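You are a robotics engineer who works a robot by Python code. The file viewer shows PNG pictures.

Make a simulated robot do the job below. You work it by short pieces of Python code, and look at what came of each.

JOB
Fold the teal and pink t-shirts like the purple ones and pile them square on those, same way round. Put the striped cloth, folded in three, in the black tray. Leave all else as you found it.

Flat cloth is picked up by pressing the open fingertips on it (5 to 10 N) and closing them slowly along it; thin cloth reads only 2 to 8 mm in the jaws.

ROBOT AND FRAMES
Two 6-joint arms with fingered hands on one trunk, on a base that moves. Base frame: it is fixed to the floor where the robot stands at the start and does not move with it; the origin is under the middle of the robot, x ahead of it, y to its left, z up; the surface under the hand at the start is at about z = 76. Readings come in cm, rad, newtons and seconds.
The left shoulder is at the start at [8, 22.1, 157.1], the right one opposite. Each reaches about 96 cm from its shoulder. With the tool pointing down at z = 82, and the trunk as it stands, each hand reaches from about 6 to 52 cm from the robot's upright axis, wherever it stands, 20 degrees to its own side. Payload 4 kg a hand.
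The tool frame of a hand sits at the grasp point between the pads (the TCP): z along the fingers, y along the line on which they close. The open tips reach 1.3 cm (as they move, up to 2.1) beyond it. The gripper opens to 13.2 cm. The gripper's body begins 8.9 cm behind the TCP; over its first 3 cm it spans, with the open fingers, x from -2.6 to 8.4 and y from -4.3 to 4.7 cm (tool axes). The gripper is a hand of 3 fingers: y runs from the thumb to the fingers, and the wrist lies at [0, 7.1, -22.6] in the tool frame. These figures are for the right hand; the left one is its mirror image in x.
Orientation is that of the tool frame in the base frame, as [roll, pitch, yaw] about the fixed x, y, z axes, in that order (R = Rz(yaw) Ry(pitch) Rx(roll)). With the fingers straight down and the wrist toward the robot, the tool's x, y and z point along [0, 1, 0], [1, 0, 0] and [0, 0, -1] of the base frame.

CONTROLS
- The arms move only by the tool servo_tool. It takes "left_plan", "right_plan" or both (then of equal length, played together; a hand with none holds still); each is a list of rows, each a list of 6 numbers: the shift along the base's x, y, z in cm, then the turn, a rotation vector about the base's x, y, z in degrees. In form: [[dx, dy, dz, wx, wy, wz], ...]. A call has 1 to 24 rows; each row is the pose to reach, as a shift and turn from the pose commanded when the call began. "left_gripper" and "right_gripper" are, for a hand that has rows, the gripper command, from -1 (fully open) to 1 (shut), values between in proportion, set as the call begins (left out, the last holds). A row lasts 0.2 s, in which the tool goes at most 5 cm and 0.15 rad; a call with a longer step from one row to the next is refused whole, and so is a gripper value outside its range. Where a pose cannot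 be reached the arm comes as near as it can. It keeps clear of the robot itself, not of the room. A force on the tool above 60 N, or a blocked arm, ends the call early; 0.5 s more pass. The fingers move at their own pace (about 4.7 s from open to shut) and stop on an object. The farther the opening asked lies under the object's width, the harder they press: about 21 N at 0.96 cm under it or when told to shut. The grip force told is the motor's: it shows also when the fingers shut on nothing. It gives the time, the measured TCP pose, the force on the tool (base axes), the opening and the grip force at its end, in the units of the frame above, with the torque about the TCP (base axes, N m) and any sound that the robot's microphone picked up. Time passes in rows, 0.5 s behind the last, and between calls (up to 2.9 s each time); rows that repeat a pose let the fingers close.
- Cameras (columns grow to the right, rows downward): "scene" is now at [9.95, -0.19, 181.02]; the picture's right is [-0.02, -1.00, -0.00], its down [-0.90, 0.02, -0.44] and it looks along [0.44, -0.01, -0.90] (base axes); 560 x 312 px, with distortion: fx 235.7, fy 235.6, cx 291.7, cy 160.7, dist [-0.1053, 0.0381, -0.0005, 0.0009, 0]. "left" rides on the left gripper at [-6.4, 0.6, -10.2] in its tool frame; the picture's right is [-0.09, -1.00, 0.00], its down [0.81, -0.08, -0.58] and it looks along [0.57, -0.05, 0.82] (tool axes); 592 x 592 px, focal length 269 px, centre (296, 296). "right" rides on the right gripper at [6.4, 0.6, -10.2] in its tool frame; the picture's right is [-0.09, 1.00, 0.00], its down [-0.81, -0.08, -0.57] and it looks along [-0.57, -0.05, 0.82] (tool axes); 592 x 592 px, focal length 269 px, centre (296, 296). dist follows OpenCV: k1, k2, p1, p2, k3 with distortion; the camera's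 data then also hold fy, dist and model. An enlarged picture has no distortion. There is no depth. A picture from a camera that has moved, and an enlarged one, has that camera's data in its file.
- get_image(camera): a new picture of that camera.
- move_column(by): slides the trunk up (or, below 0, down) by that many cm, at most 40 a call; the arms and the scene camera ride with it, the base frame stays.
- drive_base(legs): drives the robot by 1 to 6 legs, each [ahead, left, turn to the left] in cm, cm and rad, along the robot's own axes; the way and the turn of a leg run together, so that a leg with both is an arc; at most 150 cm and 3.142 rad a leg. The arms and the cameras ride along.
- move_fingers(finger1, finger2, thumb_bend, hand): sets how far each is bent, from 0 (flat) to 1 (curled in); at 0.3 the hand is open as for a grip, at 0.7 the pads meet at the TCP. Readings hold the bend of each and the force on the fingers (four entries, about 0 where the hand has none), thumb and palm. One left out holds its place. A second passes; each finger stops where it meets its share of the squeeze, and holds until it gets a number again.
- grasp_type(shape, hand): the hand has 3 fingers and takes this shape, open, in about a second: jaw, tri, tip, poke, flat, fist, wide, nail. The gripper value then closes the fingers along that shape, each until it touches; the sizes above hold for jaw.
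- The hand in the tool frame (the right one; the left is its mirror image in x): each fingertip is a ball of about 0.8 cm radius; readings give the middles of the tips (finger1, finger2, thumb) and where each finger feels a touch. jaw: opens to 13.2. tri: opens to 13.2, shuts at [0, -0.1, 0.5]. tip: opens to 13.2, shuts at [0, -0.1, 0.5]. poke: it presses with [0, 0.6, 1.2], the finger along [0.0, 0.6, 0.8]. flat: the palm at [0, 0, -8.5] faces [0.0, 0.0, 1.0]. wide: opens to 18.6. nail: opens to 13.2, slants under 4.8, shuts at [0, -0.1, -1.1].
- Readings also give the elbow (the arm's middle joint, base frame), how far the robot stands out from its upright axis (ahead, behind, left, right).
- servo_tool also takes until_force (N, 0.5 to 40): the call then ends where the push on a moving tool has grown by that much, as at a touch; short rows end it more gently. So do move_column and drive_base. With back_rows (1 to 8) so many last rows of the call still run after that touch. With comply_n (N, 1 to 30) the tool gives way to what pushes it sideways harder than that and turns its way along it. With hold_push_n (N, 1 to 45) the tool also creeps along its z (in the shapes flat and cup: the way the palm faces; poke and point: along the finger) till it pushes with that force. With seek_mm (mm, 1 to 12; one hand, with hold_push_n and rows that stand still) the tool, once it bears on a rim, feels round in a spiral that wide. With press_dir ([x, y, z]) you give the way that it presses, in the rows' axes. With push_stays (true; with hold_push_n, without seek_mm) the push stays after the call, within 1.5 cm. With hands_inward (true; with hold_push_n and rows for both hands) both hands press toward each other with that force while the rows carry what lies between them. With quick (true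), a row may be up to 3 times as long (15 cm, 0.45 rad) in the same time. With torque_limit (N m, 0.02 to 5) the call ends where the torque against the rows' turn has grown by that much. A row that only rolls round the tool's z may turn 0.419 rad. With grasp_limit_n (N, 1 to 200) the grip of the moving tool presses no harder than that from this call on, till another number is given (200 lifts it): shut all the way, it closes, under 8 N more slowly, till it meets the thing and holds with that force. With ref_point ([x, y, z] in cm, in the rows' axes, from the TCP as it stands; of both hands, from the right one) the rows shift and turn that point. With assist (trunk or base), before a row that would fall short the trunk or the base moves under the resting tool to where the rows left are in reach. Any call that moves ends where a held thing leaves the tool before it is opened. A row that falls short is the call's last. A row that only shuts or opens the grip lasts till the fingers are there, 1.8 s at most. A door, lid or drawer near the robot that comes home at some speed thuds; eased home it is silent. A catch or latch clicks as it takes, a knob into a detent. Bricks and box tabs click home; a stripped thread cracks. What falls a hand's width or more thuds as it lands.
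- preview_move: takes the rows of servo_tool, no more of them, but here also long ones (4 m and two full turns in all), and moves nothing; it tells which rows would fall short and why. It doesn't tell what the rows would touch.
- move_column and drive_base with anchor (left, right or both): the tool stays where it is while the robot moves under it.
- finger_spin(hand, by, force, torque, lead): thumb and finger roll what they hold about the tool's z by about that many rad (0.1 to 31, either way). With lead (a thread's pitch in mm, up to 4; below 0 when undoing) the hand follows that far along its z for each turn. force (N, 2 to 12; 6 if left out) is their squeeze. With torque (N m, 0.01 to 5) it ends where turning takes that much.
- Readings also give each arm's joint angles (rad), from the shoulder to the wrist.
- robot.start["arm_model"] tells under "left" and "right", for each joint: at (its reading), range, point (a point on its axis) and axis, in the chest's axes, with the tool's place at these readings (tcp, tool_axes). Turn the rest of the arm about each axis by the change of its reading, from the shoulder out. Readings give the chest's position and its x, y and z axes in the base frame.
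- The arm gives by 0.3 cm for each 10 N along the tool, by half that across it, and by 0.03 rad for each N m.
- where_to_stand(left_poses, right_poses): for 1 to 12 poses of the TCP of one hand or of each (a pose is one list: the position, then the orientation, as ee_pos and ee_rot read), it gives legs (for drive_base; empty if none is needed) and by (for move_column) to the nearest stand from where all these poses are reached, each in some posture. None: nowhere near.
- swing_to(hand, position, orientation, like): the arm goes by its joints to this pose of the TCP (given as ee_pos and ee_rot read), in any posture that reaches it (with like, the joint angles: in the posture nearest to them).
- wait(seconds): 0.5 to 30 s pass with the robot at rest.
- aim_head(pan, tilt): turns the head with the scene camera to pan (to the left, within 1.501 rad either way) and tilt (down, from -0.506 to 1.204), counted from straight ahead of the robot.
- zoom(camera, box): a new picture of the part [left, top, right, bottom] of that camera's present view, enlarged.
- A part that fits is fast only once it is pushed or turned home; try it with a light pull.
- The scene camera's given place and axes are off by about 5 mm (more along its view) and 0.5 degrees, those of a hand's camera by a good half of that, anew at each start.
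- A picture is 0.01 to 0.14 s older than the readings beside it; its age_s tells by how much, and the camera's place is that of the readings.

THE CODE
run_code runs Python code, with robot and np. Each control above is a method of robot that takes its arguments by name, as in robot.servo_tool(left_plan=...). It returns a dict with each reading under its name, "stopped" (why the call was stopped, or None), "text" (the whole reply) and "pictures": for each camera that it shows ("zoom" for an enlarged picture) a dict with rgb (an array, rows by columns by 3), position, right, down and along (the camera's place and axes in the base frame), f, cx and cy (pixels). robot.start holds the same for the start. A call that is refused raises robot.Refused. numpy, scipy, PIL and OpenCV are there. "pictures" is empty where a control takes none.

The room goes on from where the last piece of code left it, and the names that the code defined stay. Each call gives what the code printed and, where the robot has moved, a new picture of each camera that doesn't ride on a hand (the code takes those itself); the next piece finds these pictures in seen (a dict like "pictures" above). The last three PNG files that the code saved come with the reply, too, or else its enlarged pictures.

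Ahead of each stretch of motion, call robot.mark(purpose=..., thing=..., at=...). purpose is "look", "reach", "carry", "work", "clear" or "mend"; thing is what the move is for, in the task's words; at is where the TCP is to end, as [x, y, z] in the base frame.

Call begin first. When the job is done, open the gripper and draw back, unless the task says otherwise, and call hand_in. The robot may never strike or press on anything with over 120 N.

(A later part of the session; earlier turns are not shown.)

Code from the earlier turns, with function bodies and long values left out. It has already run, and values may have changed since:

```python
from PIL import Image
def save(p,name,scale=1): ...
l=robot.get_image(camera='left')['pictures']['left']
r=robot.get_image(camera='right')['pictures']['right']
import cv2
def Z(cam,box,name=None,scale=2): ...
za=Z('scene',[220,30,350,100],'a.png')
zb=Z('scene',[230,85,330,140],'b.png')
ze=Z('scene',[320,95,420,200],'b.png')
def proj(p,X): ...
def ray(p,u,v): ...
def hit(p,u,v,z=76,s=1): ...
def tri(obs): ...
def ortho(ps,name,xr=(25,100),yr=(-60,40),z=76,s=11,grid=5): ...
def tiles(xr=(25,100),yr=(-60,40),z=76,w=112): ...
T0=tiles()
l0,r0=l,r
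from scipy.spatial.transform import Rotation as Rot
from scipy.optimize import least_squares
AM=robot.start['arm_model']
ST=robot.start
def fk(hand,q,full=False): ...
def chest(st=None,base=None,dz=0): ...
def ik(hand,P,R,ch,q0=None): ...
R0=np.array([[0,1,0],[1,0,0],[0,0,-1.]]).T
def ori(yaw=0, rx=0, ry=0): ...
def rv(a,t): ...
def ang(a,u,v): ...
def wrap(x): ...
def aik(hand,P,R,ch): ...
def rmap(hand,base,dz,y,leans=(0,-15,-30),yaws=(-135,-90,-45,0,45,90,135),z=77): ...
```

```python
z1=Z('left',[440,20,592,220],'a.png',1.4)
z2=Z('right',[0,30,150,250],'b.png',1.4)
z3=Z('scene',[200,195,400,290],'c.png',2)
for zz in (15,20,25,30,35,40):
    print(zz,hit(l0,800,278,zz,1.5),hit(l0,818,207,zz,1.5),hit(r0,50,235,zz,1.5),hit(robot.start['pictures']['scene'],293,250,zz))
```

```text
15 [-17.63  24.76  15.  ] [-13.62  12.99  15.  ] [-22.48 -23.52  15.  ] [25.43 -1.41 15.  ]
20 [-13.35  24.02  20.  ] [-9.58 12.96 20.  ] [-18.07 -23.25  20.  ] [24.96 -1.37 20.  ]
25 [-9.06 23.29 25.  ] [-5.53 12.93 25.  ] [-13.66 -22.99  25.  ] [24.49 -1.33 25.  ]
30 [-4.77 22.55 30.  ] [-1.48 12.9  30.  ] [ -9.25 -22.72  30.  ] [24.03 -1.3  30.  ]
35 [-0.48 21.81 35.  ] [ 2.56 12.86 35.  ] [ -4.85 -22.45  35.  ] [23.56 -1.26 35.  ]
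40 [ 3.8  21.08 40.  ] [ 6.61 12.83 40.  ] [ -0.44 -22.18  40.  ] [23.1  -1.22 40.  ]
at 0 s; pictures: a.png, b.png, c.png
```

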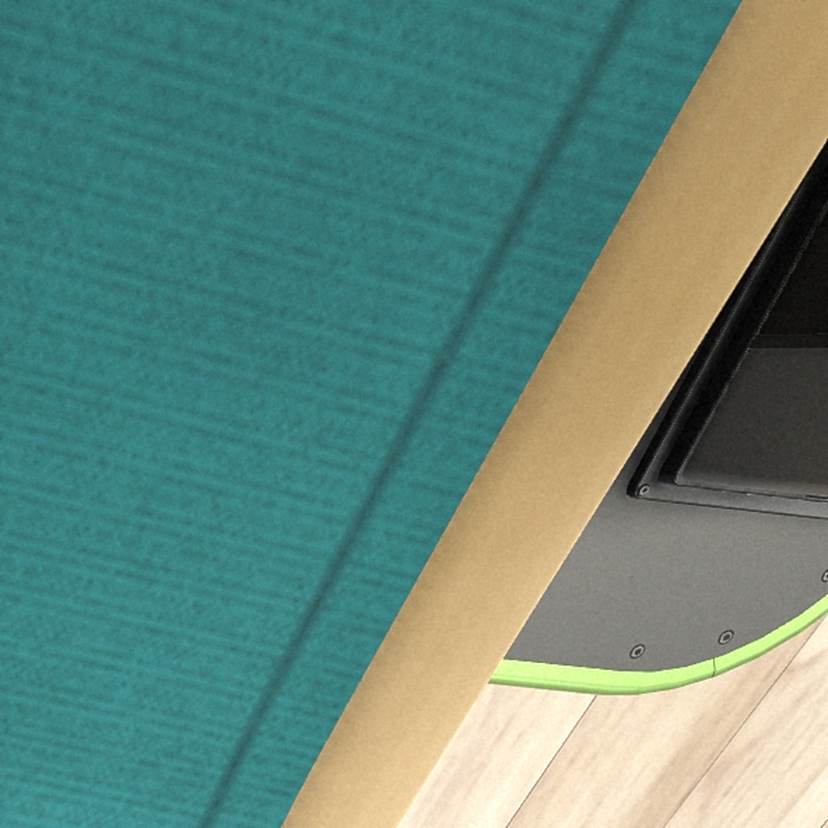

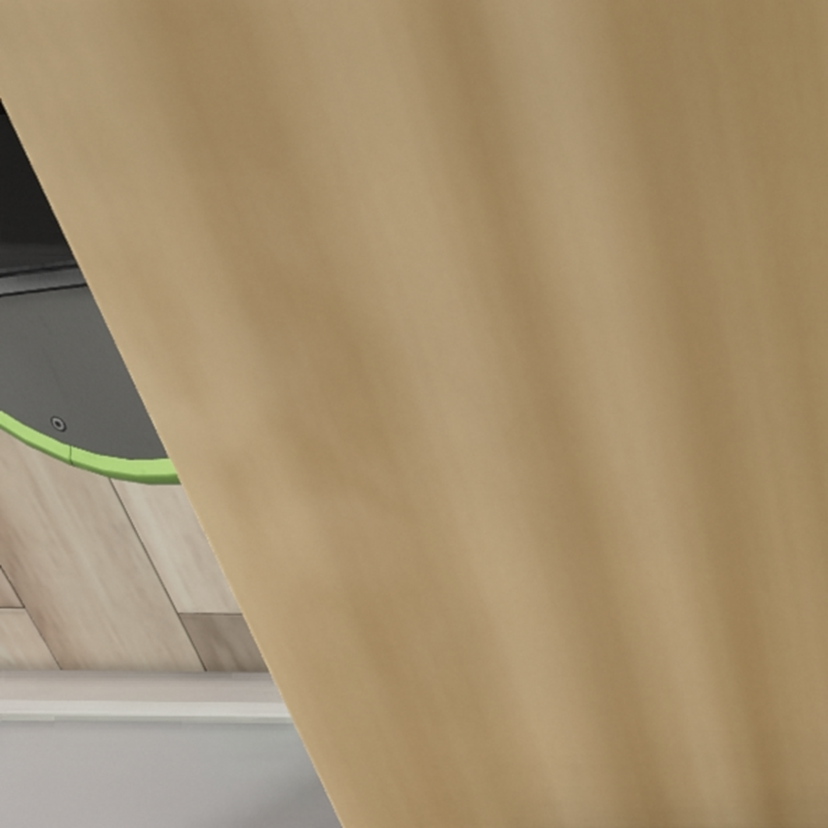

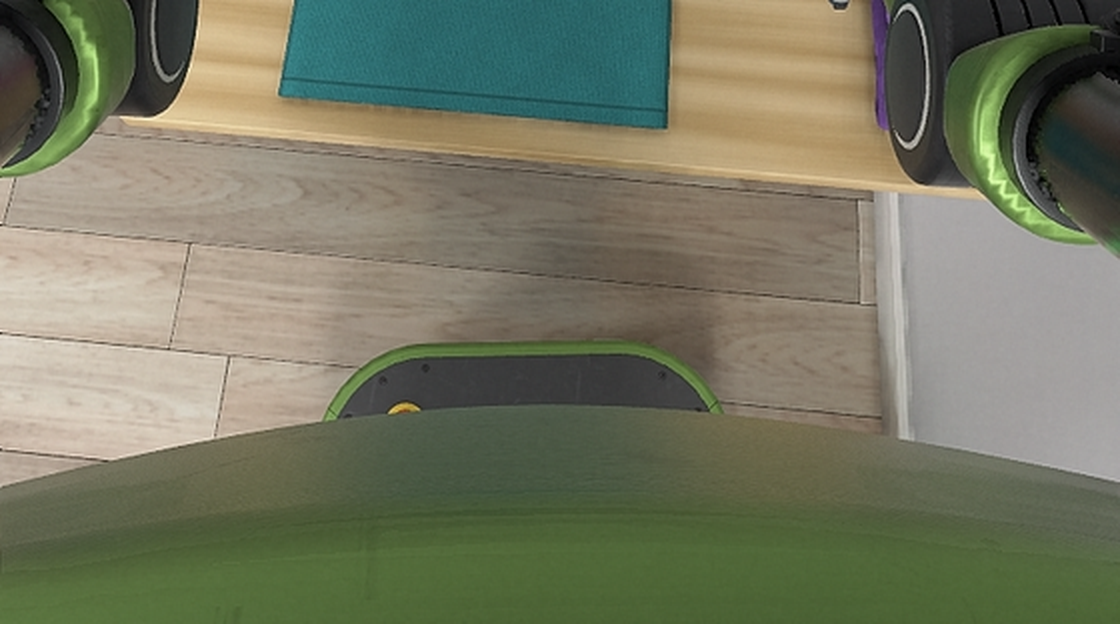

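```python
TH=np.radians(-6.2); H0=np.array([37.95,4.0,0]); RT=Rot.from_euler('z',TH).as_matrix()
def W(u,v,z): return H0+RT@np.array([u,v,z],float)
def UV(P): 
    P=np.array(list(P)+[0]*(3-len(P)),float); return np.round(RT.T@(P-H0),2)
def O(yaw=0,left=0,back=0):
    # table frame: yaw of tool y from +u; wrist leans to the left / back (toward the robot), deg
    return RT@ori(yaw,-left,-back)
def caps(hand,P,R,ch):
    so,E,Wr=aik(hand,P,R,ch); S=ch[1]@np.array(AM[hand]['point'][1])+ch[0]; sx=1 if hand=='right' else -1
    T=lambda *a: np.array(P)+R@np.array(a,float)
    return so,[(S,E,6.3),(E,E+(Wr-E)*.35,6),(E,Wr,4),(Wr,Wr,5.6),(Wr,T(0,2,-16.5),4),(T(0,1,-14),T(0,0,-9),4.3),(T(0,0,-10.2),T(6.4*sx,.6,-10.6),2.2),(T(0,0,-8),T(0,0,-1),2.8)]
def pts(cs,n=7):
    P=[];r=[]
    for a,b,c in cs:
        for t in np.linspace(0,1,n): P.append(a+(b-a)*t); r.append(c)
    return np.array(P),np.array(r)
def boxd(Q,lo,hi): return np.linalg.norm(np.maximum(0,np.maximum(np.array(lo)-Q,Q-np.array(hi))),axis=1)
WALLV=-54.0
def check(poses,ch):
    out={}; PP={}
    for h,(P,R) in poses.items():
        so,cs=caps(h,P,R,ch); q,mg=so[0]; out[h[0]+'j']=round(float(mg.min()),2); out[h[0]+'i']=int(np.argmin(mg))
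        Q,r=pts(cs); PP[h]=(Q,r); Qt=(Q-H0)@RT
        out[h[0]+'wall']=round(float(min((Qt[:,1]-WALLV-r).min(),(64.3-Qt[:,0]-r).min())),1)
        out[h[0]+'shelf']=round(float((boxd(Qt,[42.9,-17.7,106],[65,26.5,114])-r).min()),1)
        out[h[0]+'tab']=round(float((boxd(Qt[:-7],[-2.6,-54,70],[65,29.2,76])-r[:-7]).min()),1)
        Qc=(Q[7:]-ch[0])@ch[1]; out[h[0]+'body']=round(float((boxd(Qc,[-12,-13,-80],[12,13,10])-r[7:]).min()),1)
    if len(PP)==2:
        (A,a),(B,b)=PP['left'],PP['right']; out['arms']=round(float((np.linalg.norm(A[:,None]-B[None],axis=2)-a[:,None]-b[None]).min()),1)
    return out
def score(o): return min([v*30 for k,v in o.items() if k[1:]=='j']+[v for k,v in o.items() if k[1:] not in('j','i')])
def stand(bu,bv,hd,dz):
    p=W(bu,bv,0); return chest(base=(p[0],p[1],TH+np.radians(hd)),dz=dz)
def flap(sg,far,yf,yn,bk=10):
    near='left' if far=='right' else 'right'
    return [{far:(W(35,sg*a,z),O(yf,-sg*ln,bk)),near:(W(2,sg*b,zn),O(yn,-sg*ln,0))} for a,b,z,zn,ln in [(20,13.5,77.5,77.5,0),(9,9,87,81,20),(-1,5.5,79,78.5,45)]]
import itertools,time
t=time.time(); res=[]
for bu,bv,hd,dz in itertools.product([-24],[-12,-4,4,12],[0,-20,-40],[-8,-14,-20]):
    ch=stand(bu,bv,hd,dz); row=[]
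    for sg in (1,-1):
        b=max((min(score(check(p,ch)) for p in flap(sg,far,yf,yn)),far,yf,yn) for far in('left','right') for yf in(90,-90) for yn in(90,-90))
        row.append(b)
    res.append((min(row[0][0],row[1][0]),bu,bv,hd,dz,row))
res.sort(key=lambda x:-x[0])
for r_ in res[:14]: print(r_)
print(time.time()-t)
```

```text
(-3.5, -24, -4, 0, -20, [(-2.8, 'right', -90, 90), (-3.5, 'right', -90, 90)])
(-3.5, -24, 4, 0, -20, [(-3.5, 'left', 90, -90), (-2.8, 'left', 90, -90)])
(-4.1, -24, 12, -20, -20, [(-4.1, 'left', 90, -90), (-3.7, 'left', 90, -90)])
(-4.2, -24, 12, -20, -14, [(-4.2, 'left', 90, -90), (-3.8, 'left', 90, -90)])
(-5.0, -24, -4, 0, -14, [(-5.0, 'left', 90, -90), (-5.0, 'left', 90, -90)])
(-5.0, -24, 4, 0, -14, [(-5.0, 'right', -90, 90), (-5.0, 'right', -90, 90)])
(-5.6, -24, 12, -40, -8, [(-5.6, 'left', 90, -90), (-5.5, 'left', 90, 90)])
(-5.7, -24, 4, -20, -14, [(-5.6, 'left', 90, -90), (-5.7, 'left', 90, -90)])
(-5.7, -24, 12, -40, -20, [(-5.7, 'left', 90, -90), (-5.4, 'left', 90, -90)])
(-5.8, -24, 4, -20, -20, [(-5.8, 'left', 90, -90), (-5.7, 'left', 90, -90)])
(-5.9, -24, 4, -20, -8, [(-5.9, 'left', 90, -90), (-5.4, 'left', 90, 90)])
(-6.0, -24, -12, 0, -14, [(-5.9, 'left', 90, -90), (-6.0, 'left', 90, -90)])
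(-6.0, -24, -12, 0, -20, [(-6.0, 'left', 90, -90), (-5.6, 'left', 90, -90)])
(-6.0, -24, -12, -20, -8, [(-6.0, 'left', 90, -90), (-6.0, 'left', -90, -90)])
2.6856582164764404
at 0 s; pictures: none, as the robot has not moved
```

```python
for st in [(-24,4,0,-14),(-22,4,-20,-14)]:
  ch=stand(*st); print(st)
  for sg,far,yf,yn in [(1,'right',90,90),(1,'right',90,-90),(1,'right',-90,90),(1,'left',90,90),(1,'left',-90,-90),(-1,'left',-90,-90),(-1,'left',90,90)]:
    print(sg,far,yf,yn)
    for p in flap(sg,far,yf,yn): print('   ',{k:v for k,v in check(p,ch).items() if (k[1:] in('j','i')) or (v<4 and 'tab' not in k)})
```

```text
(-24, 4, 0, -14)
1 right 90 90
    {'rj': -0.65, 'ri': 3, 'lj': 0.64, 'li': 3, 'lbody': 3.6}
    {'rj': 0.33, 'ri': 5, 'lj': 0.61, 'li': 3, 'lbody': -0.5, 'arms': 3.6}
    {'rj': 0.77, 'ri': 5, 'lj': 0.39, 'li': 6, 'lbody': -5.0, 'arms': 1.1}
1 right 90 -90
    {'rj': -0.65, 'ri': 3, 'lj': 0.0, 'li': 5, 'lbody': -0.9}
    {'rj': 0.33, 'ri': 5, 'lj': -0.36, 'li': 5, 'lbody': -5.0, 'arms': -0.3}
    {'rj': 0.77, 'ri': 5, 'lj': -0.4, 'li': 5, 'lbody': -3.2}
1 right -90 90
    {'rj': 0.45, 'ri': 3, 'lj': 0.64, 'li': 3, 'lbody': 3.6}
    {'rj': 0.74, 'ri': 5, 'lj': 0.61, 'li': 3, 'lbody': -0.5}
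    {'rj': -0.08, 'ri': 3, 'lj': 0.39, 'li': 6, 'lbody': -5.0}
1 left 90 90
    {'lj': 0.66, 'li': 5, 'rj': -0.11, 'ri': 5, 'rbody': -5.6, 'arms': -2.6}
    {'lj': 0.58, 'li': 5, 'rj': 0.07, 'ri': 5, 'rbody': -4.3, 'arms': -0.2}
    {'lj': -0.29, 'li': 3, 'rj': 0.6, 'ri': 5, 'rbody': 1.6}
1 left -90 -90
    {'lj': 0.52, 'li': 5, 'rj': 0.66, 'ri': 6, 'rbody': -3.6}
    {'lj': 0.11, 'li': 5, 'rj': 0.7, 'ri': 3, 'rbody': 1.6}
    {'lj': -1.51, 'li': 3, 'rj': 0.6, 'ri': 5, 'rbody': 3.1}
-1 left -90 -90
    {'lj': -1.14, 'li': 3, 'rj': 0.45, 'ri': 5, 'rbody': 1.1}
    {'lj': 0.37, 'li': 5, 'rj': 0.52, 'ri': 3, 'rbody': 2.0}
    {'lj': 0.81, 'li': 5, 'rj': 0.44, 'ri': 5, 'rbody': -3.1}
-1 left 90 90
    {'lj': -0.32, 'li': 3, 'rj': 0.17, 'ri': 5, 'rbody': 1.8}
    {'lj': 0.89, 'li': 5, 'rj': -0.27, 'ri': 5, 'rbody': -3.0, 'arms': 3.4}
    {'lj': -0.08, 'li': 3, 'rj': -0.44, 'ri': 5, 'rbody': -5.4}
(-22, 4, -20, -14)
1 right 90 90
    {'rj': -1.1, 'ri': 3, 'lj': 0.41, 'li': 1, 'lbody': -0.5}
    {'rj': 0.47, 'ri': 5, 'lj': 0.46, 'li': 3, 'lbody': 1.3}
    {'rj': 0.71, 'ri': 3, 'lj': 0.19, 'li': 6, 'lbody': -2.5, 'arms': 3.6}
1 right 90 -90
    {'rj': -1.1, 'ri': 3, 'lj': -0.02, 'li': 5, 'lbody': -0.0}
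    {'rj': 0.47, 'ri': 5, 'lj': -0.47, 'li': 5, 'lbody': -2.4, 'arms': 3.9}
    {'rj': 0.71, 'ri': 3, 'lj': -0.59, 'li': 5, 'lbody': -4.4}
1 right -90 90
    {'rj': -0.4, 'ri': 3, 'lj': 0.41, 'li': 1, 'lbody': -0.5}
    {'rj': 0.79, 'ri': 5, 'lj': 0.46, 'li': 3, 'lbody': 1.3}
    {'rj': -0.49, 'ri': 3, 'lj': 0.19, 'li': 6, 'lbody': -2.5}
1 left 90 90
    {'lj': 0.54, 'li': 5, 'rj': -0.04, 'ri': 5, 'rbody': -6.0, 'arms': -6.0}
    {'lj': 0.49, 'li': 5, 'lbody': 3.3, 'rj': 0.1, 'ri': 5, 'rbody': -6.0, 'arms': -1.2}
    {'lj': 0.65, 'li': 6, 'rj': 0.56, 'ri': 5, 'rbody': -1.6}
1 left -90 -90
    {'lj': 0.47, 'li': 5, 'lbody': 3.8, 'rj': 0.71, 'ri': 0, 'rbody': -5.8, 'arms': 2.3}
    {'lj': -0.03, 'li': 5, 'rj': 0.81, 'ri': 3, 'rbody': -1.6}
    {'lj': -0.81, 'li': 3, 'rj': 0.61, 'ri': 5, 'rbody': 0.6}
-1 left -90 -90
    {'lj': -0.4, 'li': 3, 'rj': 0.46, 'ri': 5, 'rbody': 2.3}
    {'lj': 0.2, 'li': 5, 'rj': 0.52, 'ri': 5, 'rbody': -0.6}
    {'lj': 0.7, 'li': 5, 'lbody': 3.8, 'rj': 0.44, 'ri': 5, 'rbody': -5.8, 'arms': 3.1}
-1 left 90 90
    {'lj': 0.87, 'li': 3, 'rj': 0.18, 'ri': 5, 'rbody': -1.1}
    {'lj': 0.82, 'li': 5, 'lbody': 3.4, 'rj': -0.19, 'ri': 5, 'rbody': -5.9, 'arms': 1.8}
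    {'lj': 0.49, 'li': 5, 'rj': -0.33, 'ri': 5, 'rbody': -6.0}
at 0 s; pictures: none, as the robot has not moved
```

```python
def eul(e): return Rot.from_euler('xyz',e).as_matrix()
def cur(h): return np.array(ST[h+'_ee_pos'],float),eul(ST[h+'_ee_rot'])
def row(P0,R0_,P,R): return [float(x) for x in np.r_[np.array(P)-P0,np.degrees(Rot.from_matrix(R@R0_.T).as_rotvec())]]
def prev(seq,ch=None):
    kw={}; C,A=chest()
    for h in seq[0]:
        P0,Rr=cur(h); rows=[]
        for p in seq:
            P,R=p[h]
            if ch is not None: M=A@ch[1].T; P=C+M@(P-ch[0]); R=M@R
            rows.append(row(P0,Rr,P,R))
        kw[h+'_plan']=rows
    try: return robot.preview_move(**kw)['text']
    except robot.Refused as e: return 'REFUSED '+str(e)
def up(p,d): return {h:(P+[0,0,d],R) for h,(P,R) in p.items()}
for st,args in [((-24,4,0,-14),(1,'right',-90,90)),((-22,4,-20,-14),(1,'left',90,90)),((-22,4,-20,-14),(-1,'left',90,90)),((-22,4,-20,-14),(-1,'left',-90,-90))]:
    ch=stand(*st); f=flap(*args); print(st,args); print(prev([up(f[0],8)]+f,ch))
```

```text
(-24, 4, 0, -14) (1, 'right', -90, 90)
left hand would fall short: row 1, 2 (row 1: joint 5 at its end (1 is at the shoulder); short by 28.0 cm and 1.431 rad; another posture of the arm reaches the last pose; with assist the robot looks for a place from which the rows are in reach)
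right hand would fall short: row 1, 2, 4 (row 1: the arm would meet the other arm; short by 6.3 cm and 0.227 rad; the last pose is in reach with the trunk moved by -10.0 cm; with assist the robot looks for a place from which the rows are in reach)
left fingertips at the last pose, as now bent (base frame): [[27.5, 7.1, 97.5], [25.1, 7.1, 97.5], [26.3, -3.5, 87.0]]
right fingertips at the last pose, as now bent (base frame): [[61.5, -9.9, 87.8], [59.1, -9.9, 87.4], [58.5, 0.6, 98.0]]
(-22, 4, -20, -14) (1, 'left', 90, 90)
right hand would fall short: row 1, 2, 3, 4 (row 1: joint 5 at its end (1 is at the shoulder); short by 52.8 cm and 1.885 rad; another posture of the arm reaches the last pose; with assist the robot looks for a place from which the rows are in reach)
left fingertips at the last pose, as now bent (base frame): [[54.0, 20.1, 98.1], [51.8, 19.3, 97.7], [58.2, 10.4, 87.6]]
right fingertips at the last pose, as now bent (base frame): [[19.4, 14.4, 97.5], [21.6, 15.3, 97.5], [24.1, 4.9, 87.0]]
(-22, 4, -20, -14) (-1, 'left', 90, 90)
right hand would fall short: row 1, 2, 3, 4 (row 1: joint 5 at its end (1 is at the shoulder); short by 29.1 cm and 1.885 rad; another posture of the arm reaches the last pose; with assist the robot looks for a place from which the rows are in reach)
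left fingertips at the last pose, as now bent (base frame): [[55.3, 22.0, 87.8], [53.0, 21.2, 87.4], [56.0, 11.1, 98.0]]
right fingertips at the last pose, as now bent (base frame): [[23.4, 3.5, 87.0], [25.6, 4.3, 87.0], [28.1, -6.0, 97.6]]
(-22, 4, -20, -14) (-1, 'left', -90, -90)
left hand would fall short: row 2 (row 2: the arm is stretched; short by 6.9 cm and 0.0 rad; another posture of the arm reaches the last pose; with assist the robot looks for a place from which the rows are in reach)
right hand would fall short: row 1, 2, 3, 4 (row 1: joint 5 at its end (1 is at the shoulder); short by 29.2 cm and 1.187 rad; another posture of the arm reaches the last pose; with assist the robot looks for a place from which the rows are in reach)
left fingertips at the last pose, as now bent (base frame): [[54.9, 10.7, 97.7], [57.1, 11.5, 98.1], [54.1, 21.7, 87.6]]
right fingertips at the last pose, as now bent (base frame): [[29.2, -5.6, 97.5], [26.9, -6.4, 97.5], [24.4, 4.0, 87.0]]
at 0 s; pictures: scene
```

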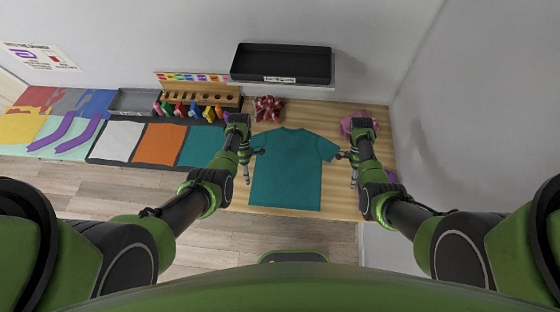

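```python
def prev2(seq,ch):
    C,A=chest(); M=A@ch[1].T
    s2=[{h:(C+M@(P-ch[0]),M@R) for h,(P,R) in p.items()} for p in seq]
    first={h:(cur(h)[0]+[-4,0,0],s2[0][h][1]) for h in seq[0]}
    t=prev([first]+s2); return '\n'.join(l for l in t.split('\n') if 'fingertips' not in l)
for st,args in [((-24,4,0,-14),(1,'right',-90,90)),((-22,4,-20,-14),(1,'left',-90,-90)),((-24,4,0,-14),(-1,'left',90,-90))]:
    ch=stand(*st); f=flap(*args); print(st,args)
    for h in f[0]: print(prev2([{h:p[h]} for p in f],ch))
    print([check(p,ch) for p in f])
```

```text
(-24, 4, 0, -14) (1, 'right', -90, 90)
right hand would fall short: row 2, 3, 4 (row 2: the arm would meet the other arm; short by 3.9 cm and 0.0 rad; the last pose is in reach with the trunk moved by -10.0 cm; with assist the robot looks for a place from which the rows are in reach)
every row is in reach
[{'rj': 0.45, 'ri': 3, 'rwall': 22.6, 'rshelf': 7.8, 'rtab': 6.1, 'rbody': 12.0, 'lj': 0.64, 'li': 3, 'lwall': 53.7, 'lshelf': 35.7, 'ltab': 6.2, 'lbody': 3.6, 'arms': 13.1}, {'rj': 0.74, 'ri': 5, 'rwall': 22.5, 'rshelf': 5.6, 'rtab': 15.0, 'rbody': 5.9, 'lj': 0.61, 'li': 3, 'lwall': 53.7, 'lshelf': 35.3, 'ltab': 9.2, 'lbody': -0.5, 'arms': 9.1}, {'rj': -0.08, 'ri': 3, 'rwall': 22.0, 'rshelf': 13.8, 'rtab': 5.0, 'rbody': 18.0, 'lj': 0.39, 'li': 6, 'lwall': 42.9, 'lshelf': 35.8, 'ltab': 4.6, 'lbody': -5.0, 'arms': 10.5}]
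(-22, 4, -20, -14) (1, 'left', -90, -90)
left hand would fall short: row 3, 4 (row 3: joint 5 at its end (1 is at the shoulder); short by 0.9 cm and 0.017 rad; no clear posture reaches the last pose from here; it does with the base 0.0 cm ahead and -30.0 to the left and the trunk moved by -15.0; with assist the robot looks for a place from which the rows are in reach)
every row is in reach
[{'lj': 0.47, 'li': 5, 'lwall': 26.6, 'lshelf': 7.8, 'ltab': 6.1, 'lbody': 3.8, 'rj': 0.71, 'ri': 0, 'rwall': 28.4, 'rshelf': 35.7, 'rtab': 6.2, 'rbody': -5.8, 'arms': 2.3}, {'lj': -0.03, 'li': 5, 'lwall': 26.5, 'lshelf': 5.6, 'ltab': 15.0, 'lbody': 4.3, 'rj': 0.81, 'ri': 3, 'rwall': 25.6, 'rshelf': 35.5, 'rtab': 9.2, 'rbody': -1.6, 'arms': 6.4}, {'lj': -0.81, 'li': 3, 'lwall': 25.6, 'lshelf': 13.6, 'ltab': 5.0, 'lbody': 14.6, 'rj': 0.61, 'ri': 5, 'rwall': 27.5, 'rshelf': 37.9, 'rtab': 4.6, 'rbody': 0.6, 'arms': 15.2}]
(-24, 4, 0, -14) (-1, 'left', 90, -90)
left hand would fall short: row 2, 3, 4 (row 2: the arm is stretched; short by 5.1 cm and 0.0 rad; the last pose is in reach with the trunk moved by -10.0 cm; with assist the robot looks for a place from which the rows are in reach)
every row is in reach
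[{'lj': -0.32, 'li': 3, 'lwall': 22.6, 'lshelf': 7.8, 'ltab': 6.1, 'lbody': 13.4, 'rj': 0.45, 'ri': 5, 'rwall': 27.8, 'rshelf': 35.8, 'rtab': 6.2, 'rbody': 1.1, 'arms': 16.5}, {'lj': 0.89, 'li': 5, 'lwall': 22.5, 'lshelf': 5.6, 'ltab': 15.0, 'lbody': 6.7, 'rj': 0.52, 'ri': 3, 'rwall': 23.3, 'rshelf': 35.3, 'rtab': 9.2, 'rbody': 2.0, 'arms': 12.7}, {'lj': -0.08, 'li': 3, 'lwall': 22.0, 'lshelf': 13.3, 'ltab': 5.0, 'lbody': 16.3, 'rj': 0.44, 'ri': 5, 'rwall': 26.5, 'rshelf': 35.8, 'rtab': 4.6, 'rbody': -3.1, 'arms': 12.7}]
at 0 s; pictures: scene
```

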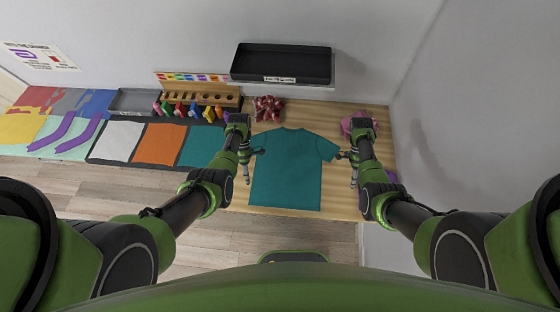

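```python
def check(poses,ch):
    out={}; PP={}
    for h,(P,R) in poses.items():
        so,cs=caps(h,P,R,ch); q,mg=so[0]; out[h[0]+'j']=round(float(mg.min()),2); out[h[0]+'i']=int(np.argmin(mg))
        Q,r=pts(cs); PP[h]=(Q,r); Qt=(Q-H0)@RT
        out[h[0]+'wall']=round(float(min((Qt[:,1]-WALLV-r).min(),(64.3-Qt[:,0]-r).min())),1)
        out[h[0]+'shelf']=round(float((boxd(Qt,[42.9,-17.7,106],[65,26.5,114])-r).min()),1)
        out[h[0]+'tab']=round(float((boxd(Qt[:-7],[-2.6,-54,70],[65,29.2,76])-r[:-7]).min()),1)+2
        Qc=(Q[7:]-ch[0])@ch[1]; out[h[0]+'body']=round(float((np.minimum(boxd(Qc,[-12,-13,-18],[12,13,10]),boxd(Qc,[-12,-9,-80],[4,9,10]))-r[7:]).min()),1)+2
    if len(PP)==2:
        (A,a),(B,b)=PP['left'],PP['right']; out['arms']=round(float((np.linalg.norm(A[:,None]-B[None],axis=2)-a[:,None]-b[None]).min()),1)
    return out
def flap(sg,far,yf,yn,bk=8):
    near='left' if far=='right' else 'right'
    return [{far:(W(33,sg*a,z),O(yf,-sg*lf,bk)),near:(W(2,sg*b,zn),O(yn,-sg*ln,0))} for a,b,z,zn,lf,ln in [(20,13.5,77.5,77.5,0,0),(9,9,87,81,8,18),(-1,5.5,79,78.5,20,40)]]
res=[]
for bu,bv,hd,dz in itertools.product([-22,-26],[-12,-6,0,6,12],[0,-15,-30,-45],[-8,-13,-18]):
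    ch=stand(bu,bv,hd,dz); rw=[]
    for sg in (1,-1):
        b=max((round(min(score(check(p,ch)) for p in flap(sg,far,yf,yn)),1),far,yf,yn) for far in('left','right') for yf in(90,-90) for yn in(90,-90))
        rw.append(b)
    res.append((min(rw[0][0],rw[1][0]),bu,bv,hd,dz,rw))
res.sort(key=lambda x:-x[0])
for r_ in res[:20]: print(r_)
print()
for k in (0,1):
    res.sort(key=lambda x:-x[5][k][0])
    for r_ in res[:8]: print(r_[1:5],r_[5][k])
```

```text
(6.8, -26, 12, -15, -13, [(6.9, 'left', 90, -90), (6.8, 'right', -90, 90)])
(6.6, -26, 0, 0, -8, [(6.6, 'left', 90, -90), (6.6, 'right', -90, 90)])
(6.6, -26, 0, 0, -13, [(6.6, 'left', 90, -90), (6.6, 'right', -90, 90)])
(6.2, -26, 6, -15, -13, [(6.2, 'left', 90, -90), (6.9, 'right', -90, 90)])
(6.2, -26, 6, -15, -18, [(6.2, 'left', 90, -90), (6.3, 'left', 90, -90)])
(6.0, -26, 12, -30, -13, [(6.0, 'left', 90, -90), (6.7, 'left', 90, -90)])
(6.0, -26, 12, -30, -18, [(6.0, 'left', 90, -90), (6.0, 'left', 90, -90)])
(5.8, -26, 0, 0, -18, [(5.9, 'left', 90, -90), (5.8, 'right', -90, 90)])
(5.7, -22, 0, 0, -8, [(5.7, 'left', 90, -90), (5.7, 'right', -90, 90)])
(5.7, -22, 0, 0, -13, [(5.7, 'left', 90, -90), (5.7, 'right', -90, 90)])
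(5.5, -22, 6, -15, -13, [(5.5, 'left', 90, -90), (6.4, 'right', -90, 90)])
(5.5, -22, 12, -30, -13, [(5.5, 'left', 90, -90), (6.2, 'left', 90, -90)])
(5.4, -22, 6, -15, -8, [(5.4, 'left', 90, -90), (6.4, 'right', -90, 90)])
(5.4, -22, 6, -15, -18, [(5.4, 'left', 90, -90), (6.1, 'left', 90, -90)])
(5.4, -22, 12, -30, -18, [(5.5, 'left', 90, -90), (5.4, 'left', 90, -90)])
(5.3, -26, -6, 0, -13, [(5.3, 'left', 90, -90), (6.9, 'right', -90, 90)])
(5.2, -26, 6, 0, -13, [(6.9, 'left', 90, -90), (5.2, 'right', -90, 90)])
(5.0, -22, 6, 0, -8, [(6.8, 'left', 90, -90), (5.0, 'right', -90, 90)])
(4.9, -22, -6, 0, -8, [(4.9, 'left', 90, -90), (6.8, 'right', -90, 90)])
(4.9, -22, 0, 0, -18, [(5.0, 'left', 90, -90), (4.9, 'right', -90, 90)])

(-26, 12, -15, -13) (6.9, 'left', 90, -90)
(-26, 6, 0, -13) (6.9, 'left', 90, -90)
(-22, 12, -15, -13) (6.9, 'left', 90, -90)
(-22, 12, -15, -18) (6.9, 'left', 90, -90)
(-22, 6, 0, -18) (6.9, 'left', 90, -90)
(-22, 6, 0, -13) (6.9, 'left', 90, -90)
(-26, 12, -15, -18) (6.9, 'left', 90, -90)
(-26, 6, 0, -18) (6.9, 'left', 90, -90)
(-26, 6, -15, -13) (6.9, 'right', -90, 90)
(-26, -6, 0, -13) (6.9, 'right', -90, 90)
(-22, -6, 0, -18) (6.9, 'right', -90, 90)
(-22, 0, -15, -13) (6.9, 'right', -90, 90)
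(-22, -6, 0, -13) (6.9, 'right', -90, 90)
(-26, 0, -15, -18) (6.9, 'right', -90, 90)
(-26, -6, 0, -18) (6.9, 'right', -90, 90)
(-22, 0, -15, -18) (6.9, 'right', -90, 90)
at 0 s; pictures: none, as the robot has not moved
```

```python
from scipy.spatial.transform import Slerp
from scipy.interpolate import PchipInterpolator
CMD={}
def sync(*hs):
    for h in (hs or ('left','right')): CMD[h]=cur(h)
def upd(r):
    global ST
    ST={**ST,**{k:v for k,v in r.items() if k!='pictures'}}; return r
sync()
def gv(w): return float(np.clip(1-2*w/13.2,-1,1))
def path(keys,v=3.5,w=0.13,start=None,n=None,ease=True):
    hs=sorted({h for k in keys for h in k}); K=[{h:(start or CMD)[h] for h in hs}]
    for k in keys: K.append({h:k.get(h,K[-1][h]) for h in hs})
    d=[max(1e-3,*[max(np.linalg.norm(np.array(b[h][0])-a[h][0])/v,Rot.from_matrix(b[h][1]@a[h][1].T).magnitude()/w) for h in hs]) for a,b in zip(K,K[1:])]
    s=np.r_[0,np.cumsum(d)]; fs=np.linspace(0,s[-1],400); D={}
    for h in hs:
        P=PchipInterpolator(s,np.array([k[h][0] for k in K]))(fs) if len(K)>2 else np.linspace(K[0][h][0],K[1][h][0],400)
        D[h]=(P,Slerp(s,Rot.from_matrix([k[h][1] for k in K]))(np.clip(fs,0,s[-1])))
    c=np.max([np.maximum(np.linalg.norm(np.diff(D[h][0],axis=0),axis=1)/v,(D[h][1][1:]*D[h][1][:-1].inv()).magnitude()/w) for h in hs],0)+1e-9
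    c=np.r_[0,np.cumsum(c)]; N=n or int(np.ceil(c[-1]+(1 if ease and c[-1]>2 else 0)-1e-6)); N=max(N,1)
    st=np.ones(N)
    if ease and N>3: st[0]=.55; st[-1]=.45
    tt=np.interp(np.cumsum(st)/st.sum()*c[-1],c,fs); out=[]
    for t in tt:
        out.append({h:(np.array([np.interp(t,fs,D[h][0][:,i]) for i in range(3)]),Slerp(fs,D[h][1])(min(t,fs[-1])).as_matrix()) for h in hs})
    return out
def chk(pl,ch=None):
    ch=ch or chest(); worst={}
    for i,p in enumerate(pl):
        o=check({**CMD,**p},ch)
        for k,v in o.items():
            if k[1:]=='i': continue
            if k not in worst or v<worst[k][0]: worst[k]=(v,i)+((o[k[0]+'i'],) if k[1:]=='j' else ())
    return len(pl),{k:v for k,v in worst.items() if (v[0]<(0.25 if k[1:]=='j' else 5))}
def pv(pl):
    k=int(np.ceil(len(pl)/24)); sub=pl[::-1][::k][::-1]
    t=prev(sub); return '\n'.join(l for l in t.split('\n') if 'fingertips' not in l)
def brief(r=None):
    r=r or ST; s='t=%.1f stop=%s'%(r['time'],r.get('stopped'))
    for h in('left','right'):
        s+='\n %s uvz=%s F=%s w=%.2f ff=%.1f fing=%s'%(h[0],UV(r[h+'_ee_pos']),r[h+'_force'],r[h+'_gripper_width'],r[h+'_finger_force'],r[h+'_finger forces'])
    print(s)
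def run(pl,grip=None,show=True,**kw):
    nch=int(np.ceil(len(pl)/24)); sz=int(np.ceil(len(pl)/nch))
    for c in range(nch):
        part=pl[c*sz:(c+1)*sz]; a=dict(kw)
        for h in part[0]:
            a[h+'_plan']=[row(*CMD[h],*p[h]) for p in part]
            if grip and h in grip and c==0: a[h+'_gripper']=gv(grip[h])
        r=upd(robot.servo_tool(**a))
        if r['stopped']:
            sync(*part[0]); print(r['text'].split('\n')[0:3]); break
        for h in part[0]:
            CMD[h]=part[-1][h]
            e=np.linalg.norm(cur(h)[0]-CMD[h][0])
            if 'hold_push_n' in kw or e>1.0: sync(h); print('resync',h,round(e,2))
    if show: brief(r)
    return r
def mark(p,t,at): robot.mark(purpose=p,thing=t,at=[float(x) for x in at])
def remap(p,ch):
    C,A=chest(); M=A@ch[1].T
    return {h:(C+M@(P-ch[0]),M@R) for h,(P,R) in p.items()}
ch1=stand(-25,0,0,-13)
pre={'left':(W(27,20,84),O(90,0,8)),'right':(W(4,6,84),O(-90,0,0))}
tg=remap(pre,ch1); print({h:v[0] for h,v in tg.items()})
mid={'left':(cur('left')[0]+[-2,0,1],O(50,0,6)),'right':(cur('right')[0]+[-8,8,1],O(-45,0,6))}
pl=path([mid,tg],v=4); print(chk(pl)); print(pv(pl))
```

```text
{'left': array([52.460456  , 19.9699696 , 96.99945688]), 'right': array([29.4602574 ,  5.96998284, 96.99945688])}
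(16, {'lj': (0.08, 1, 5), 'rj': (-0.0, 1, 5)})
every row is in reach
at 0 s; pictures: scene
```

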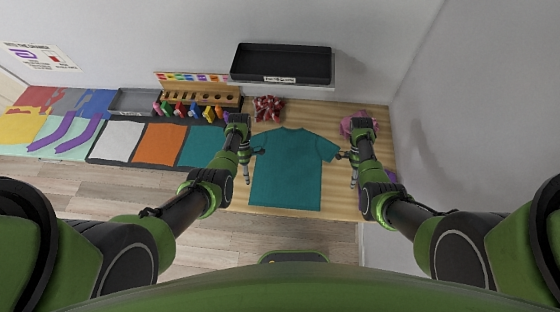

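```python
def drive_to(bu,bv,hd,**kw):
    x,y,a=ST['robot x, y, heading']; T=W(bu,bv,0); da=TH+np.radians(hd)-a
    d=Rot.from_euler('z',-(a+da/2)).as_matrix()@np.array([T[0]-x,T[1]-y,0]); k=1 if abs(da)<1e-3 else (da/2)/np.sin(da/2)
    r=upd(robot.drive_base(legs=[[float(d[0]*k),float(d[1]*k),float(da)]],**kw)); sync()
    print('base',UV(r['robot x, y, heading'][:2]),np.degrees(r['robot x, y, heading'][2]-TH),r['stopped']); return r
def column(by,**kw):
    r=upd(robot.move_column(by=float(by),**kw)); sync(); print('chest',r['chest position'],r['stopped']); return r
mark('reach','teal t-shirt',W(33,20,77.5))
r=run(pl,grip={'left':3.8,'right':3.8}); print(r['text']); print(list(r['pictures']))
rA=robot.get_image(camera='right')['pictures']['right']; lA=robot.get_image(camera='left')['pictures']['left']
TA=tiles()
drive_to(-25,0,0); column(-13); brief()
print(ST['left_fingertips'],ST['right_fingertips'],ST['stands out'])
ortho(TA,'a.png',xr=(25,105),s=10)
```

```text
t=4.8 stop=None
 l uvz=[12.53 17.43 97.16] F=[-0.5, -0.3, -0.5] w=3.78 ff=0.0 fing=[0.0, 0.1, 0.0, 0.0, 0.0, 0.1]
 r uvz=[-8.74  1.05 97.1 ] F=[-0.1, -0.1, 0.0] w=3.74 ff=0.1 fing=[0.0, 0.1, 0.0, 0.0, 0.1, 0.0]
time: 4.8
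left_ee_pos: [52.29, 19.97, 97.16]
left_ee_rot: [3.138, 0.136, 3.141]
left_force: [-0.5, -0.3, -0.5]
left_ft_torque: [0.04, -0.1, -0.01]
left_gripper_width: 3.78
left_finger_force: 0.0
left_shape: jaw
left_bend: [0.59, 0.59, 0.58]
left_finger forces: [0.0, 0.1, 0.0, 0.0, 0.0, 0.1]
left_fingertips: [[-1.12, 2.74, 0.57], [1.21, 2.68, 0.51], [0.01, -2.86, 0.4]]
left_joint angles: [0.117, 0.084, 0.0, 1.585, 0.707, -1.616, 1.456]
left_elbow: [14.9, 22.9, 120.0]
right_ee_pos: [29.37, 5.99, 97.1]
right_ee_rot: [-3.14, 0.0, -0.002]
right_force: [-0.1, -0.1, 0.0]
right_ft_torque: [0.02, -0.04, -0.01]
right_gripper_width: 3.74
right_finger_force: 0.1
right_shape: jaw
right_bend: [0.59, 0.59, 0.59]
right_finger forces: [0.0, 0.1, 0.0, 0.0, 0.1, 0.0]
right_fingertips: [[1.2, 2.63, 0.51], [-1.21, 2.54, 0.47], [-0.02, -2.74, 0.35]]
right_joint angles: [-0.778, -0.225, 0.0, 1.906, 0.515, -1.196, 2.278]
right_elbow: [4.7, -25.3, 119.7]
left joints allow a turn about the tool's z of: [0.698, -1.396]
right joints allow a turn about the tool's z of: [0.524, -1.222]
trunk travel left (down, up): [-82.3, 1.7]
robot x, y, heading: [0.31, -0.35, -0.004]
stands out: [59.0, 29.0, 33.0, 33.0]
chest position: [0.23, 0.05, 157.08]
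chest axes: [[1.0, 0.0, -0.0015], [0.0, 1.0, -0.0003], [0.0015, 0.0003, 1.0]]
head pan, tilt: [-0.024, 1.107]
[]
base [-25.17   0.13   0.  ] 0.06935159210019157 None
chest [13.12, 6.98, 144.09] None
t=9.2 stop=None
 l uvz=[27.04 20.25 84.22] F=[0.1, -0.3, -0.1] w=3.78 ff=0.1 fing=[0.0, 0.0, 0.0, 0.1, 0.1, 0.0]
 r uvz=[ 4.07  6.2  84.22] F=[0.3, -0.3, 0.2] w=3.74 ff=0.0 fing=[0.0, 0.1, 0.0, 0.1, 0.0, 0.0]
[[-1.12, 2.74, 0.57], [1.21, 2.68, 0.51], [0.01, -2.86, 0.4]] [[1.2, 2.63, 0.51], [-1.21, 2.54, 0.47], [-0.02, -2.74, 0.35]] [59.0, 29.0, 33.0, 33.0]
at 9 s; pictures: scene, a.png
```

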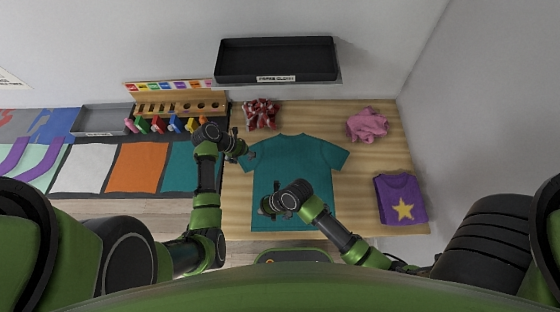

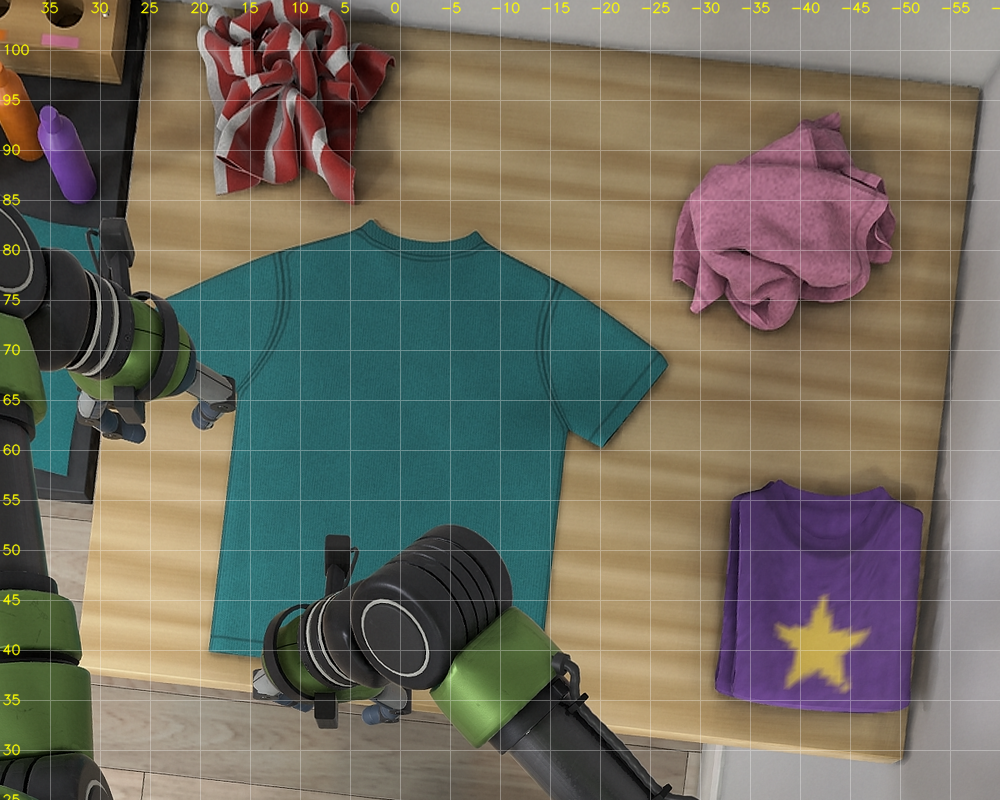

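```python
def fixs(p,a=-0.62):
    p=dict(p); Rr=rv(p['down'],np.radians(a))
    for k in('right','down','along'): p[k]=Rr@p[k]
    return p
def tiles(ur=(-8,66),vr=(-58,32),z=76,w=112):
    S=robot.get_image(camera='scene')['pictures']['scene']
    c=proj(S,np.array([W(u,v,z) for u in np.linspace(*ur,5) for v in np.linspace(*vr,5)]))
    u0,v0=np.clip(c.min(0)-3,0,[560,312]);u1,v1=np.clip(c.max(0)+3,0,[560,312])
    h=w*312/560; ps=[S]
    nu=int(np.ceil((u1-u0)/(w*.85))); nv=int(np.ceil((v1-v0)/(h*.85)))
    for i in range(nu):
        for j in range(nv):
            cu=np.clip(u0+(i+.5)*(u1-u0)/nu,w/2,560-w/2); cv=np.clip(v0+(j+.5)*(v1-v0)/nv,h/2,312-h/2)
            ps.append(robot.zoom(camera='scene',box=[int(cu-w/2),int(cv-h/2),int(cu+w/2),int(cv+h/2)])['pictures']['zoom'])
    return [fixs(p) for p in ps]
def top(ps,name,ur=(-8,66),vr=(-58,32),z=76.3,s=None,grid=5,marks=()):
    if isinstance(ps,dict): ps=[ps]
    s=s or min(1100/(vr[1]-vr[0]),950/(ur[1]-ur[0]))
    us=ur[1]-(np.arange(int((ur[1]-ur[0])*s))+.5)/s; vs=vr[1]-(np.arange(int((vr[1]-vr[0])*s))+.5)/s
    V,U=np.meshgrid(vs,us); P=np.stack([U,V,np.full_like(U,z)],-1)@RT.T+H0
    out=np.zeros(U.shape+(3,),np.uint8)
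    for p in ps:
        uv=proj(p,P).astype(np.float32)-0.5; im=np.asarray(p['rgb']).astype(np.uint8)
        w=cv2.remap(im,uv[...,0],uv[...,1],cv2.INTER_CUBIC)
        m=(uv[...,0]>1)&(uv[...,0]<im.shape[1]-2)&(uv[...,1]>1)&(uv[...,1]<im.shape[0]-2); out[m]=w[m]
    raw=out.copy()
    if grid:
        o=out.copy(); gu=np.arange(np.ceil(ur[0]/grid)*grid,ur[1],grid); gw=np.arange(np.ceil(vr[0]/grid)*grid,vr[1],grid)
        for x in gu: y=int((ur[1]-x)*s); cv2.line(o,(0,y),(o.shape[1],y),(255,255,255),1)
        for y in gw: x=int((vr[1]-y)*s); cv2.line(o,(x,0),(x,o.shape[0]),(255,255,255),1)
        out=cv2.addWeighted(o,.25,out,.75,0)
        for x in gu: cv2.putText(out,'%g'%x,(2,int((ur[1]-x)*s)+4),0,.45,(255,255,0),1,cv2.LINE_AA)
        for y in gw: cv2.putText(out,'%g'%y,(int((vr[1]-y)*s)-10,12),0,.45,(255,255,0),1,cv2.LINE_AA)
    for m in marks: cv2.circle(out,(int((vr[1]-m[1])*s),int((ur[1]-m[0])*s)),4,(255,255,0),1,cv2.LINE_AA)
    if name: Image.fromarray(out).save(name)
    return raw
def cam(c): return robot.get_image(camera=c)['pictures'][c]
T1=tiles(); top(T1,'a.png'); l1=cam('left'); r1=cam('right')
top(l1,'b.png',ur=(0,45),vr=(-10,35)); top(r1,'c.png',ur=(-10,25),vr=(-20,25))
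```

```text
at 9 s; pictures: a.png, b.png, c.png
```

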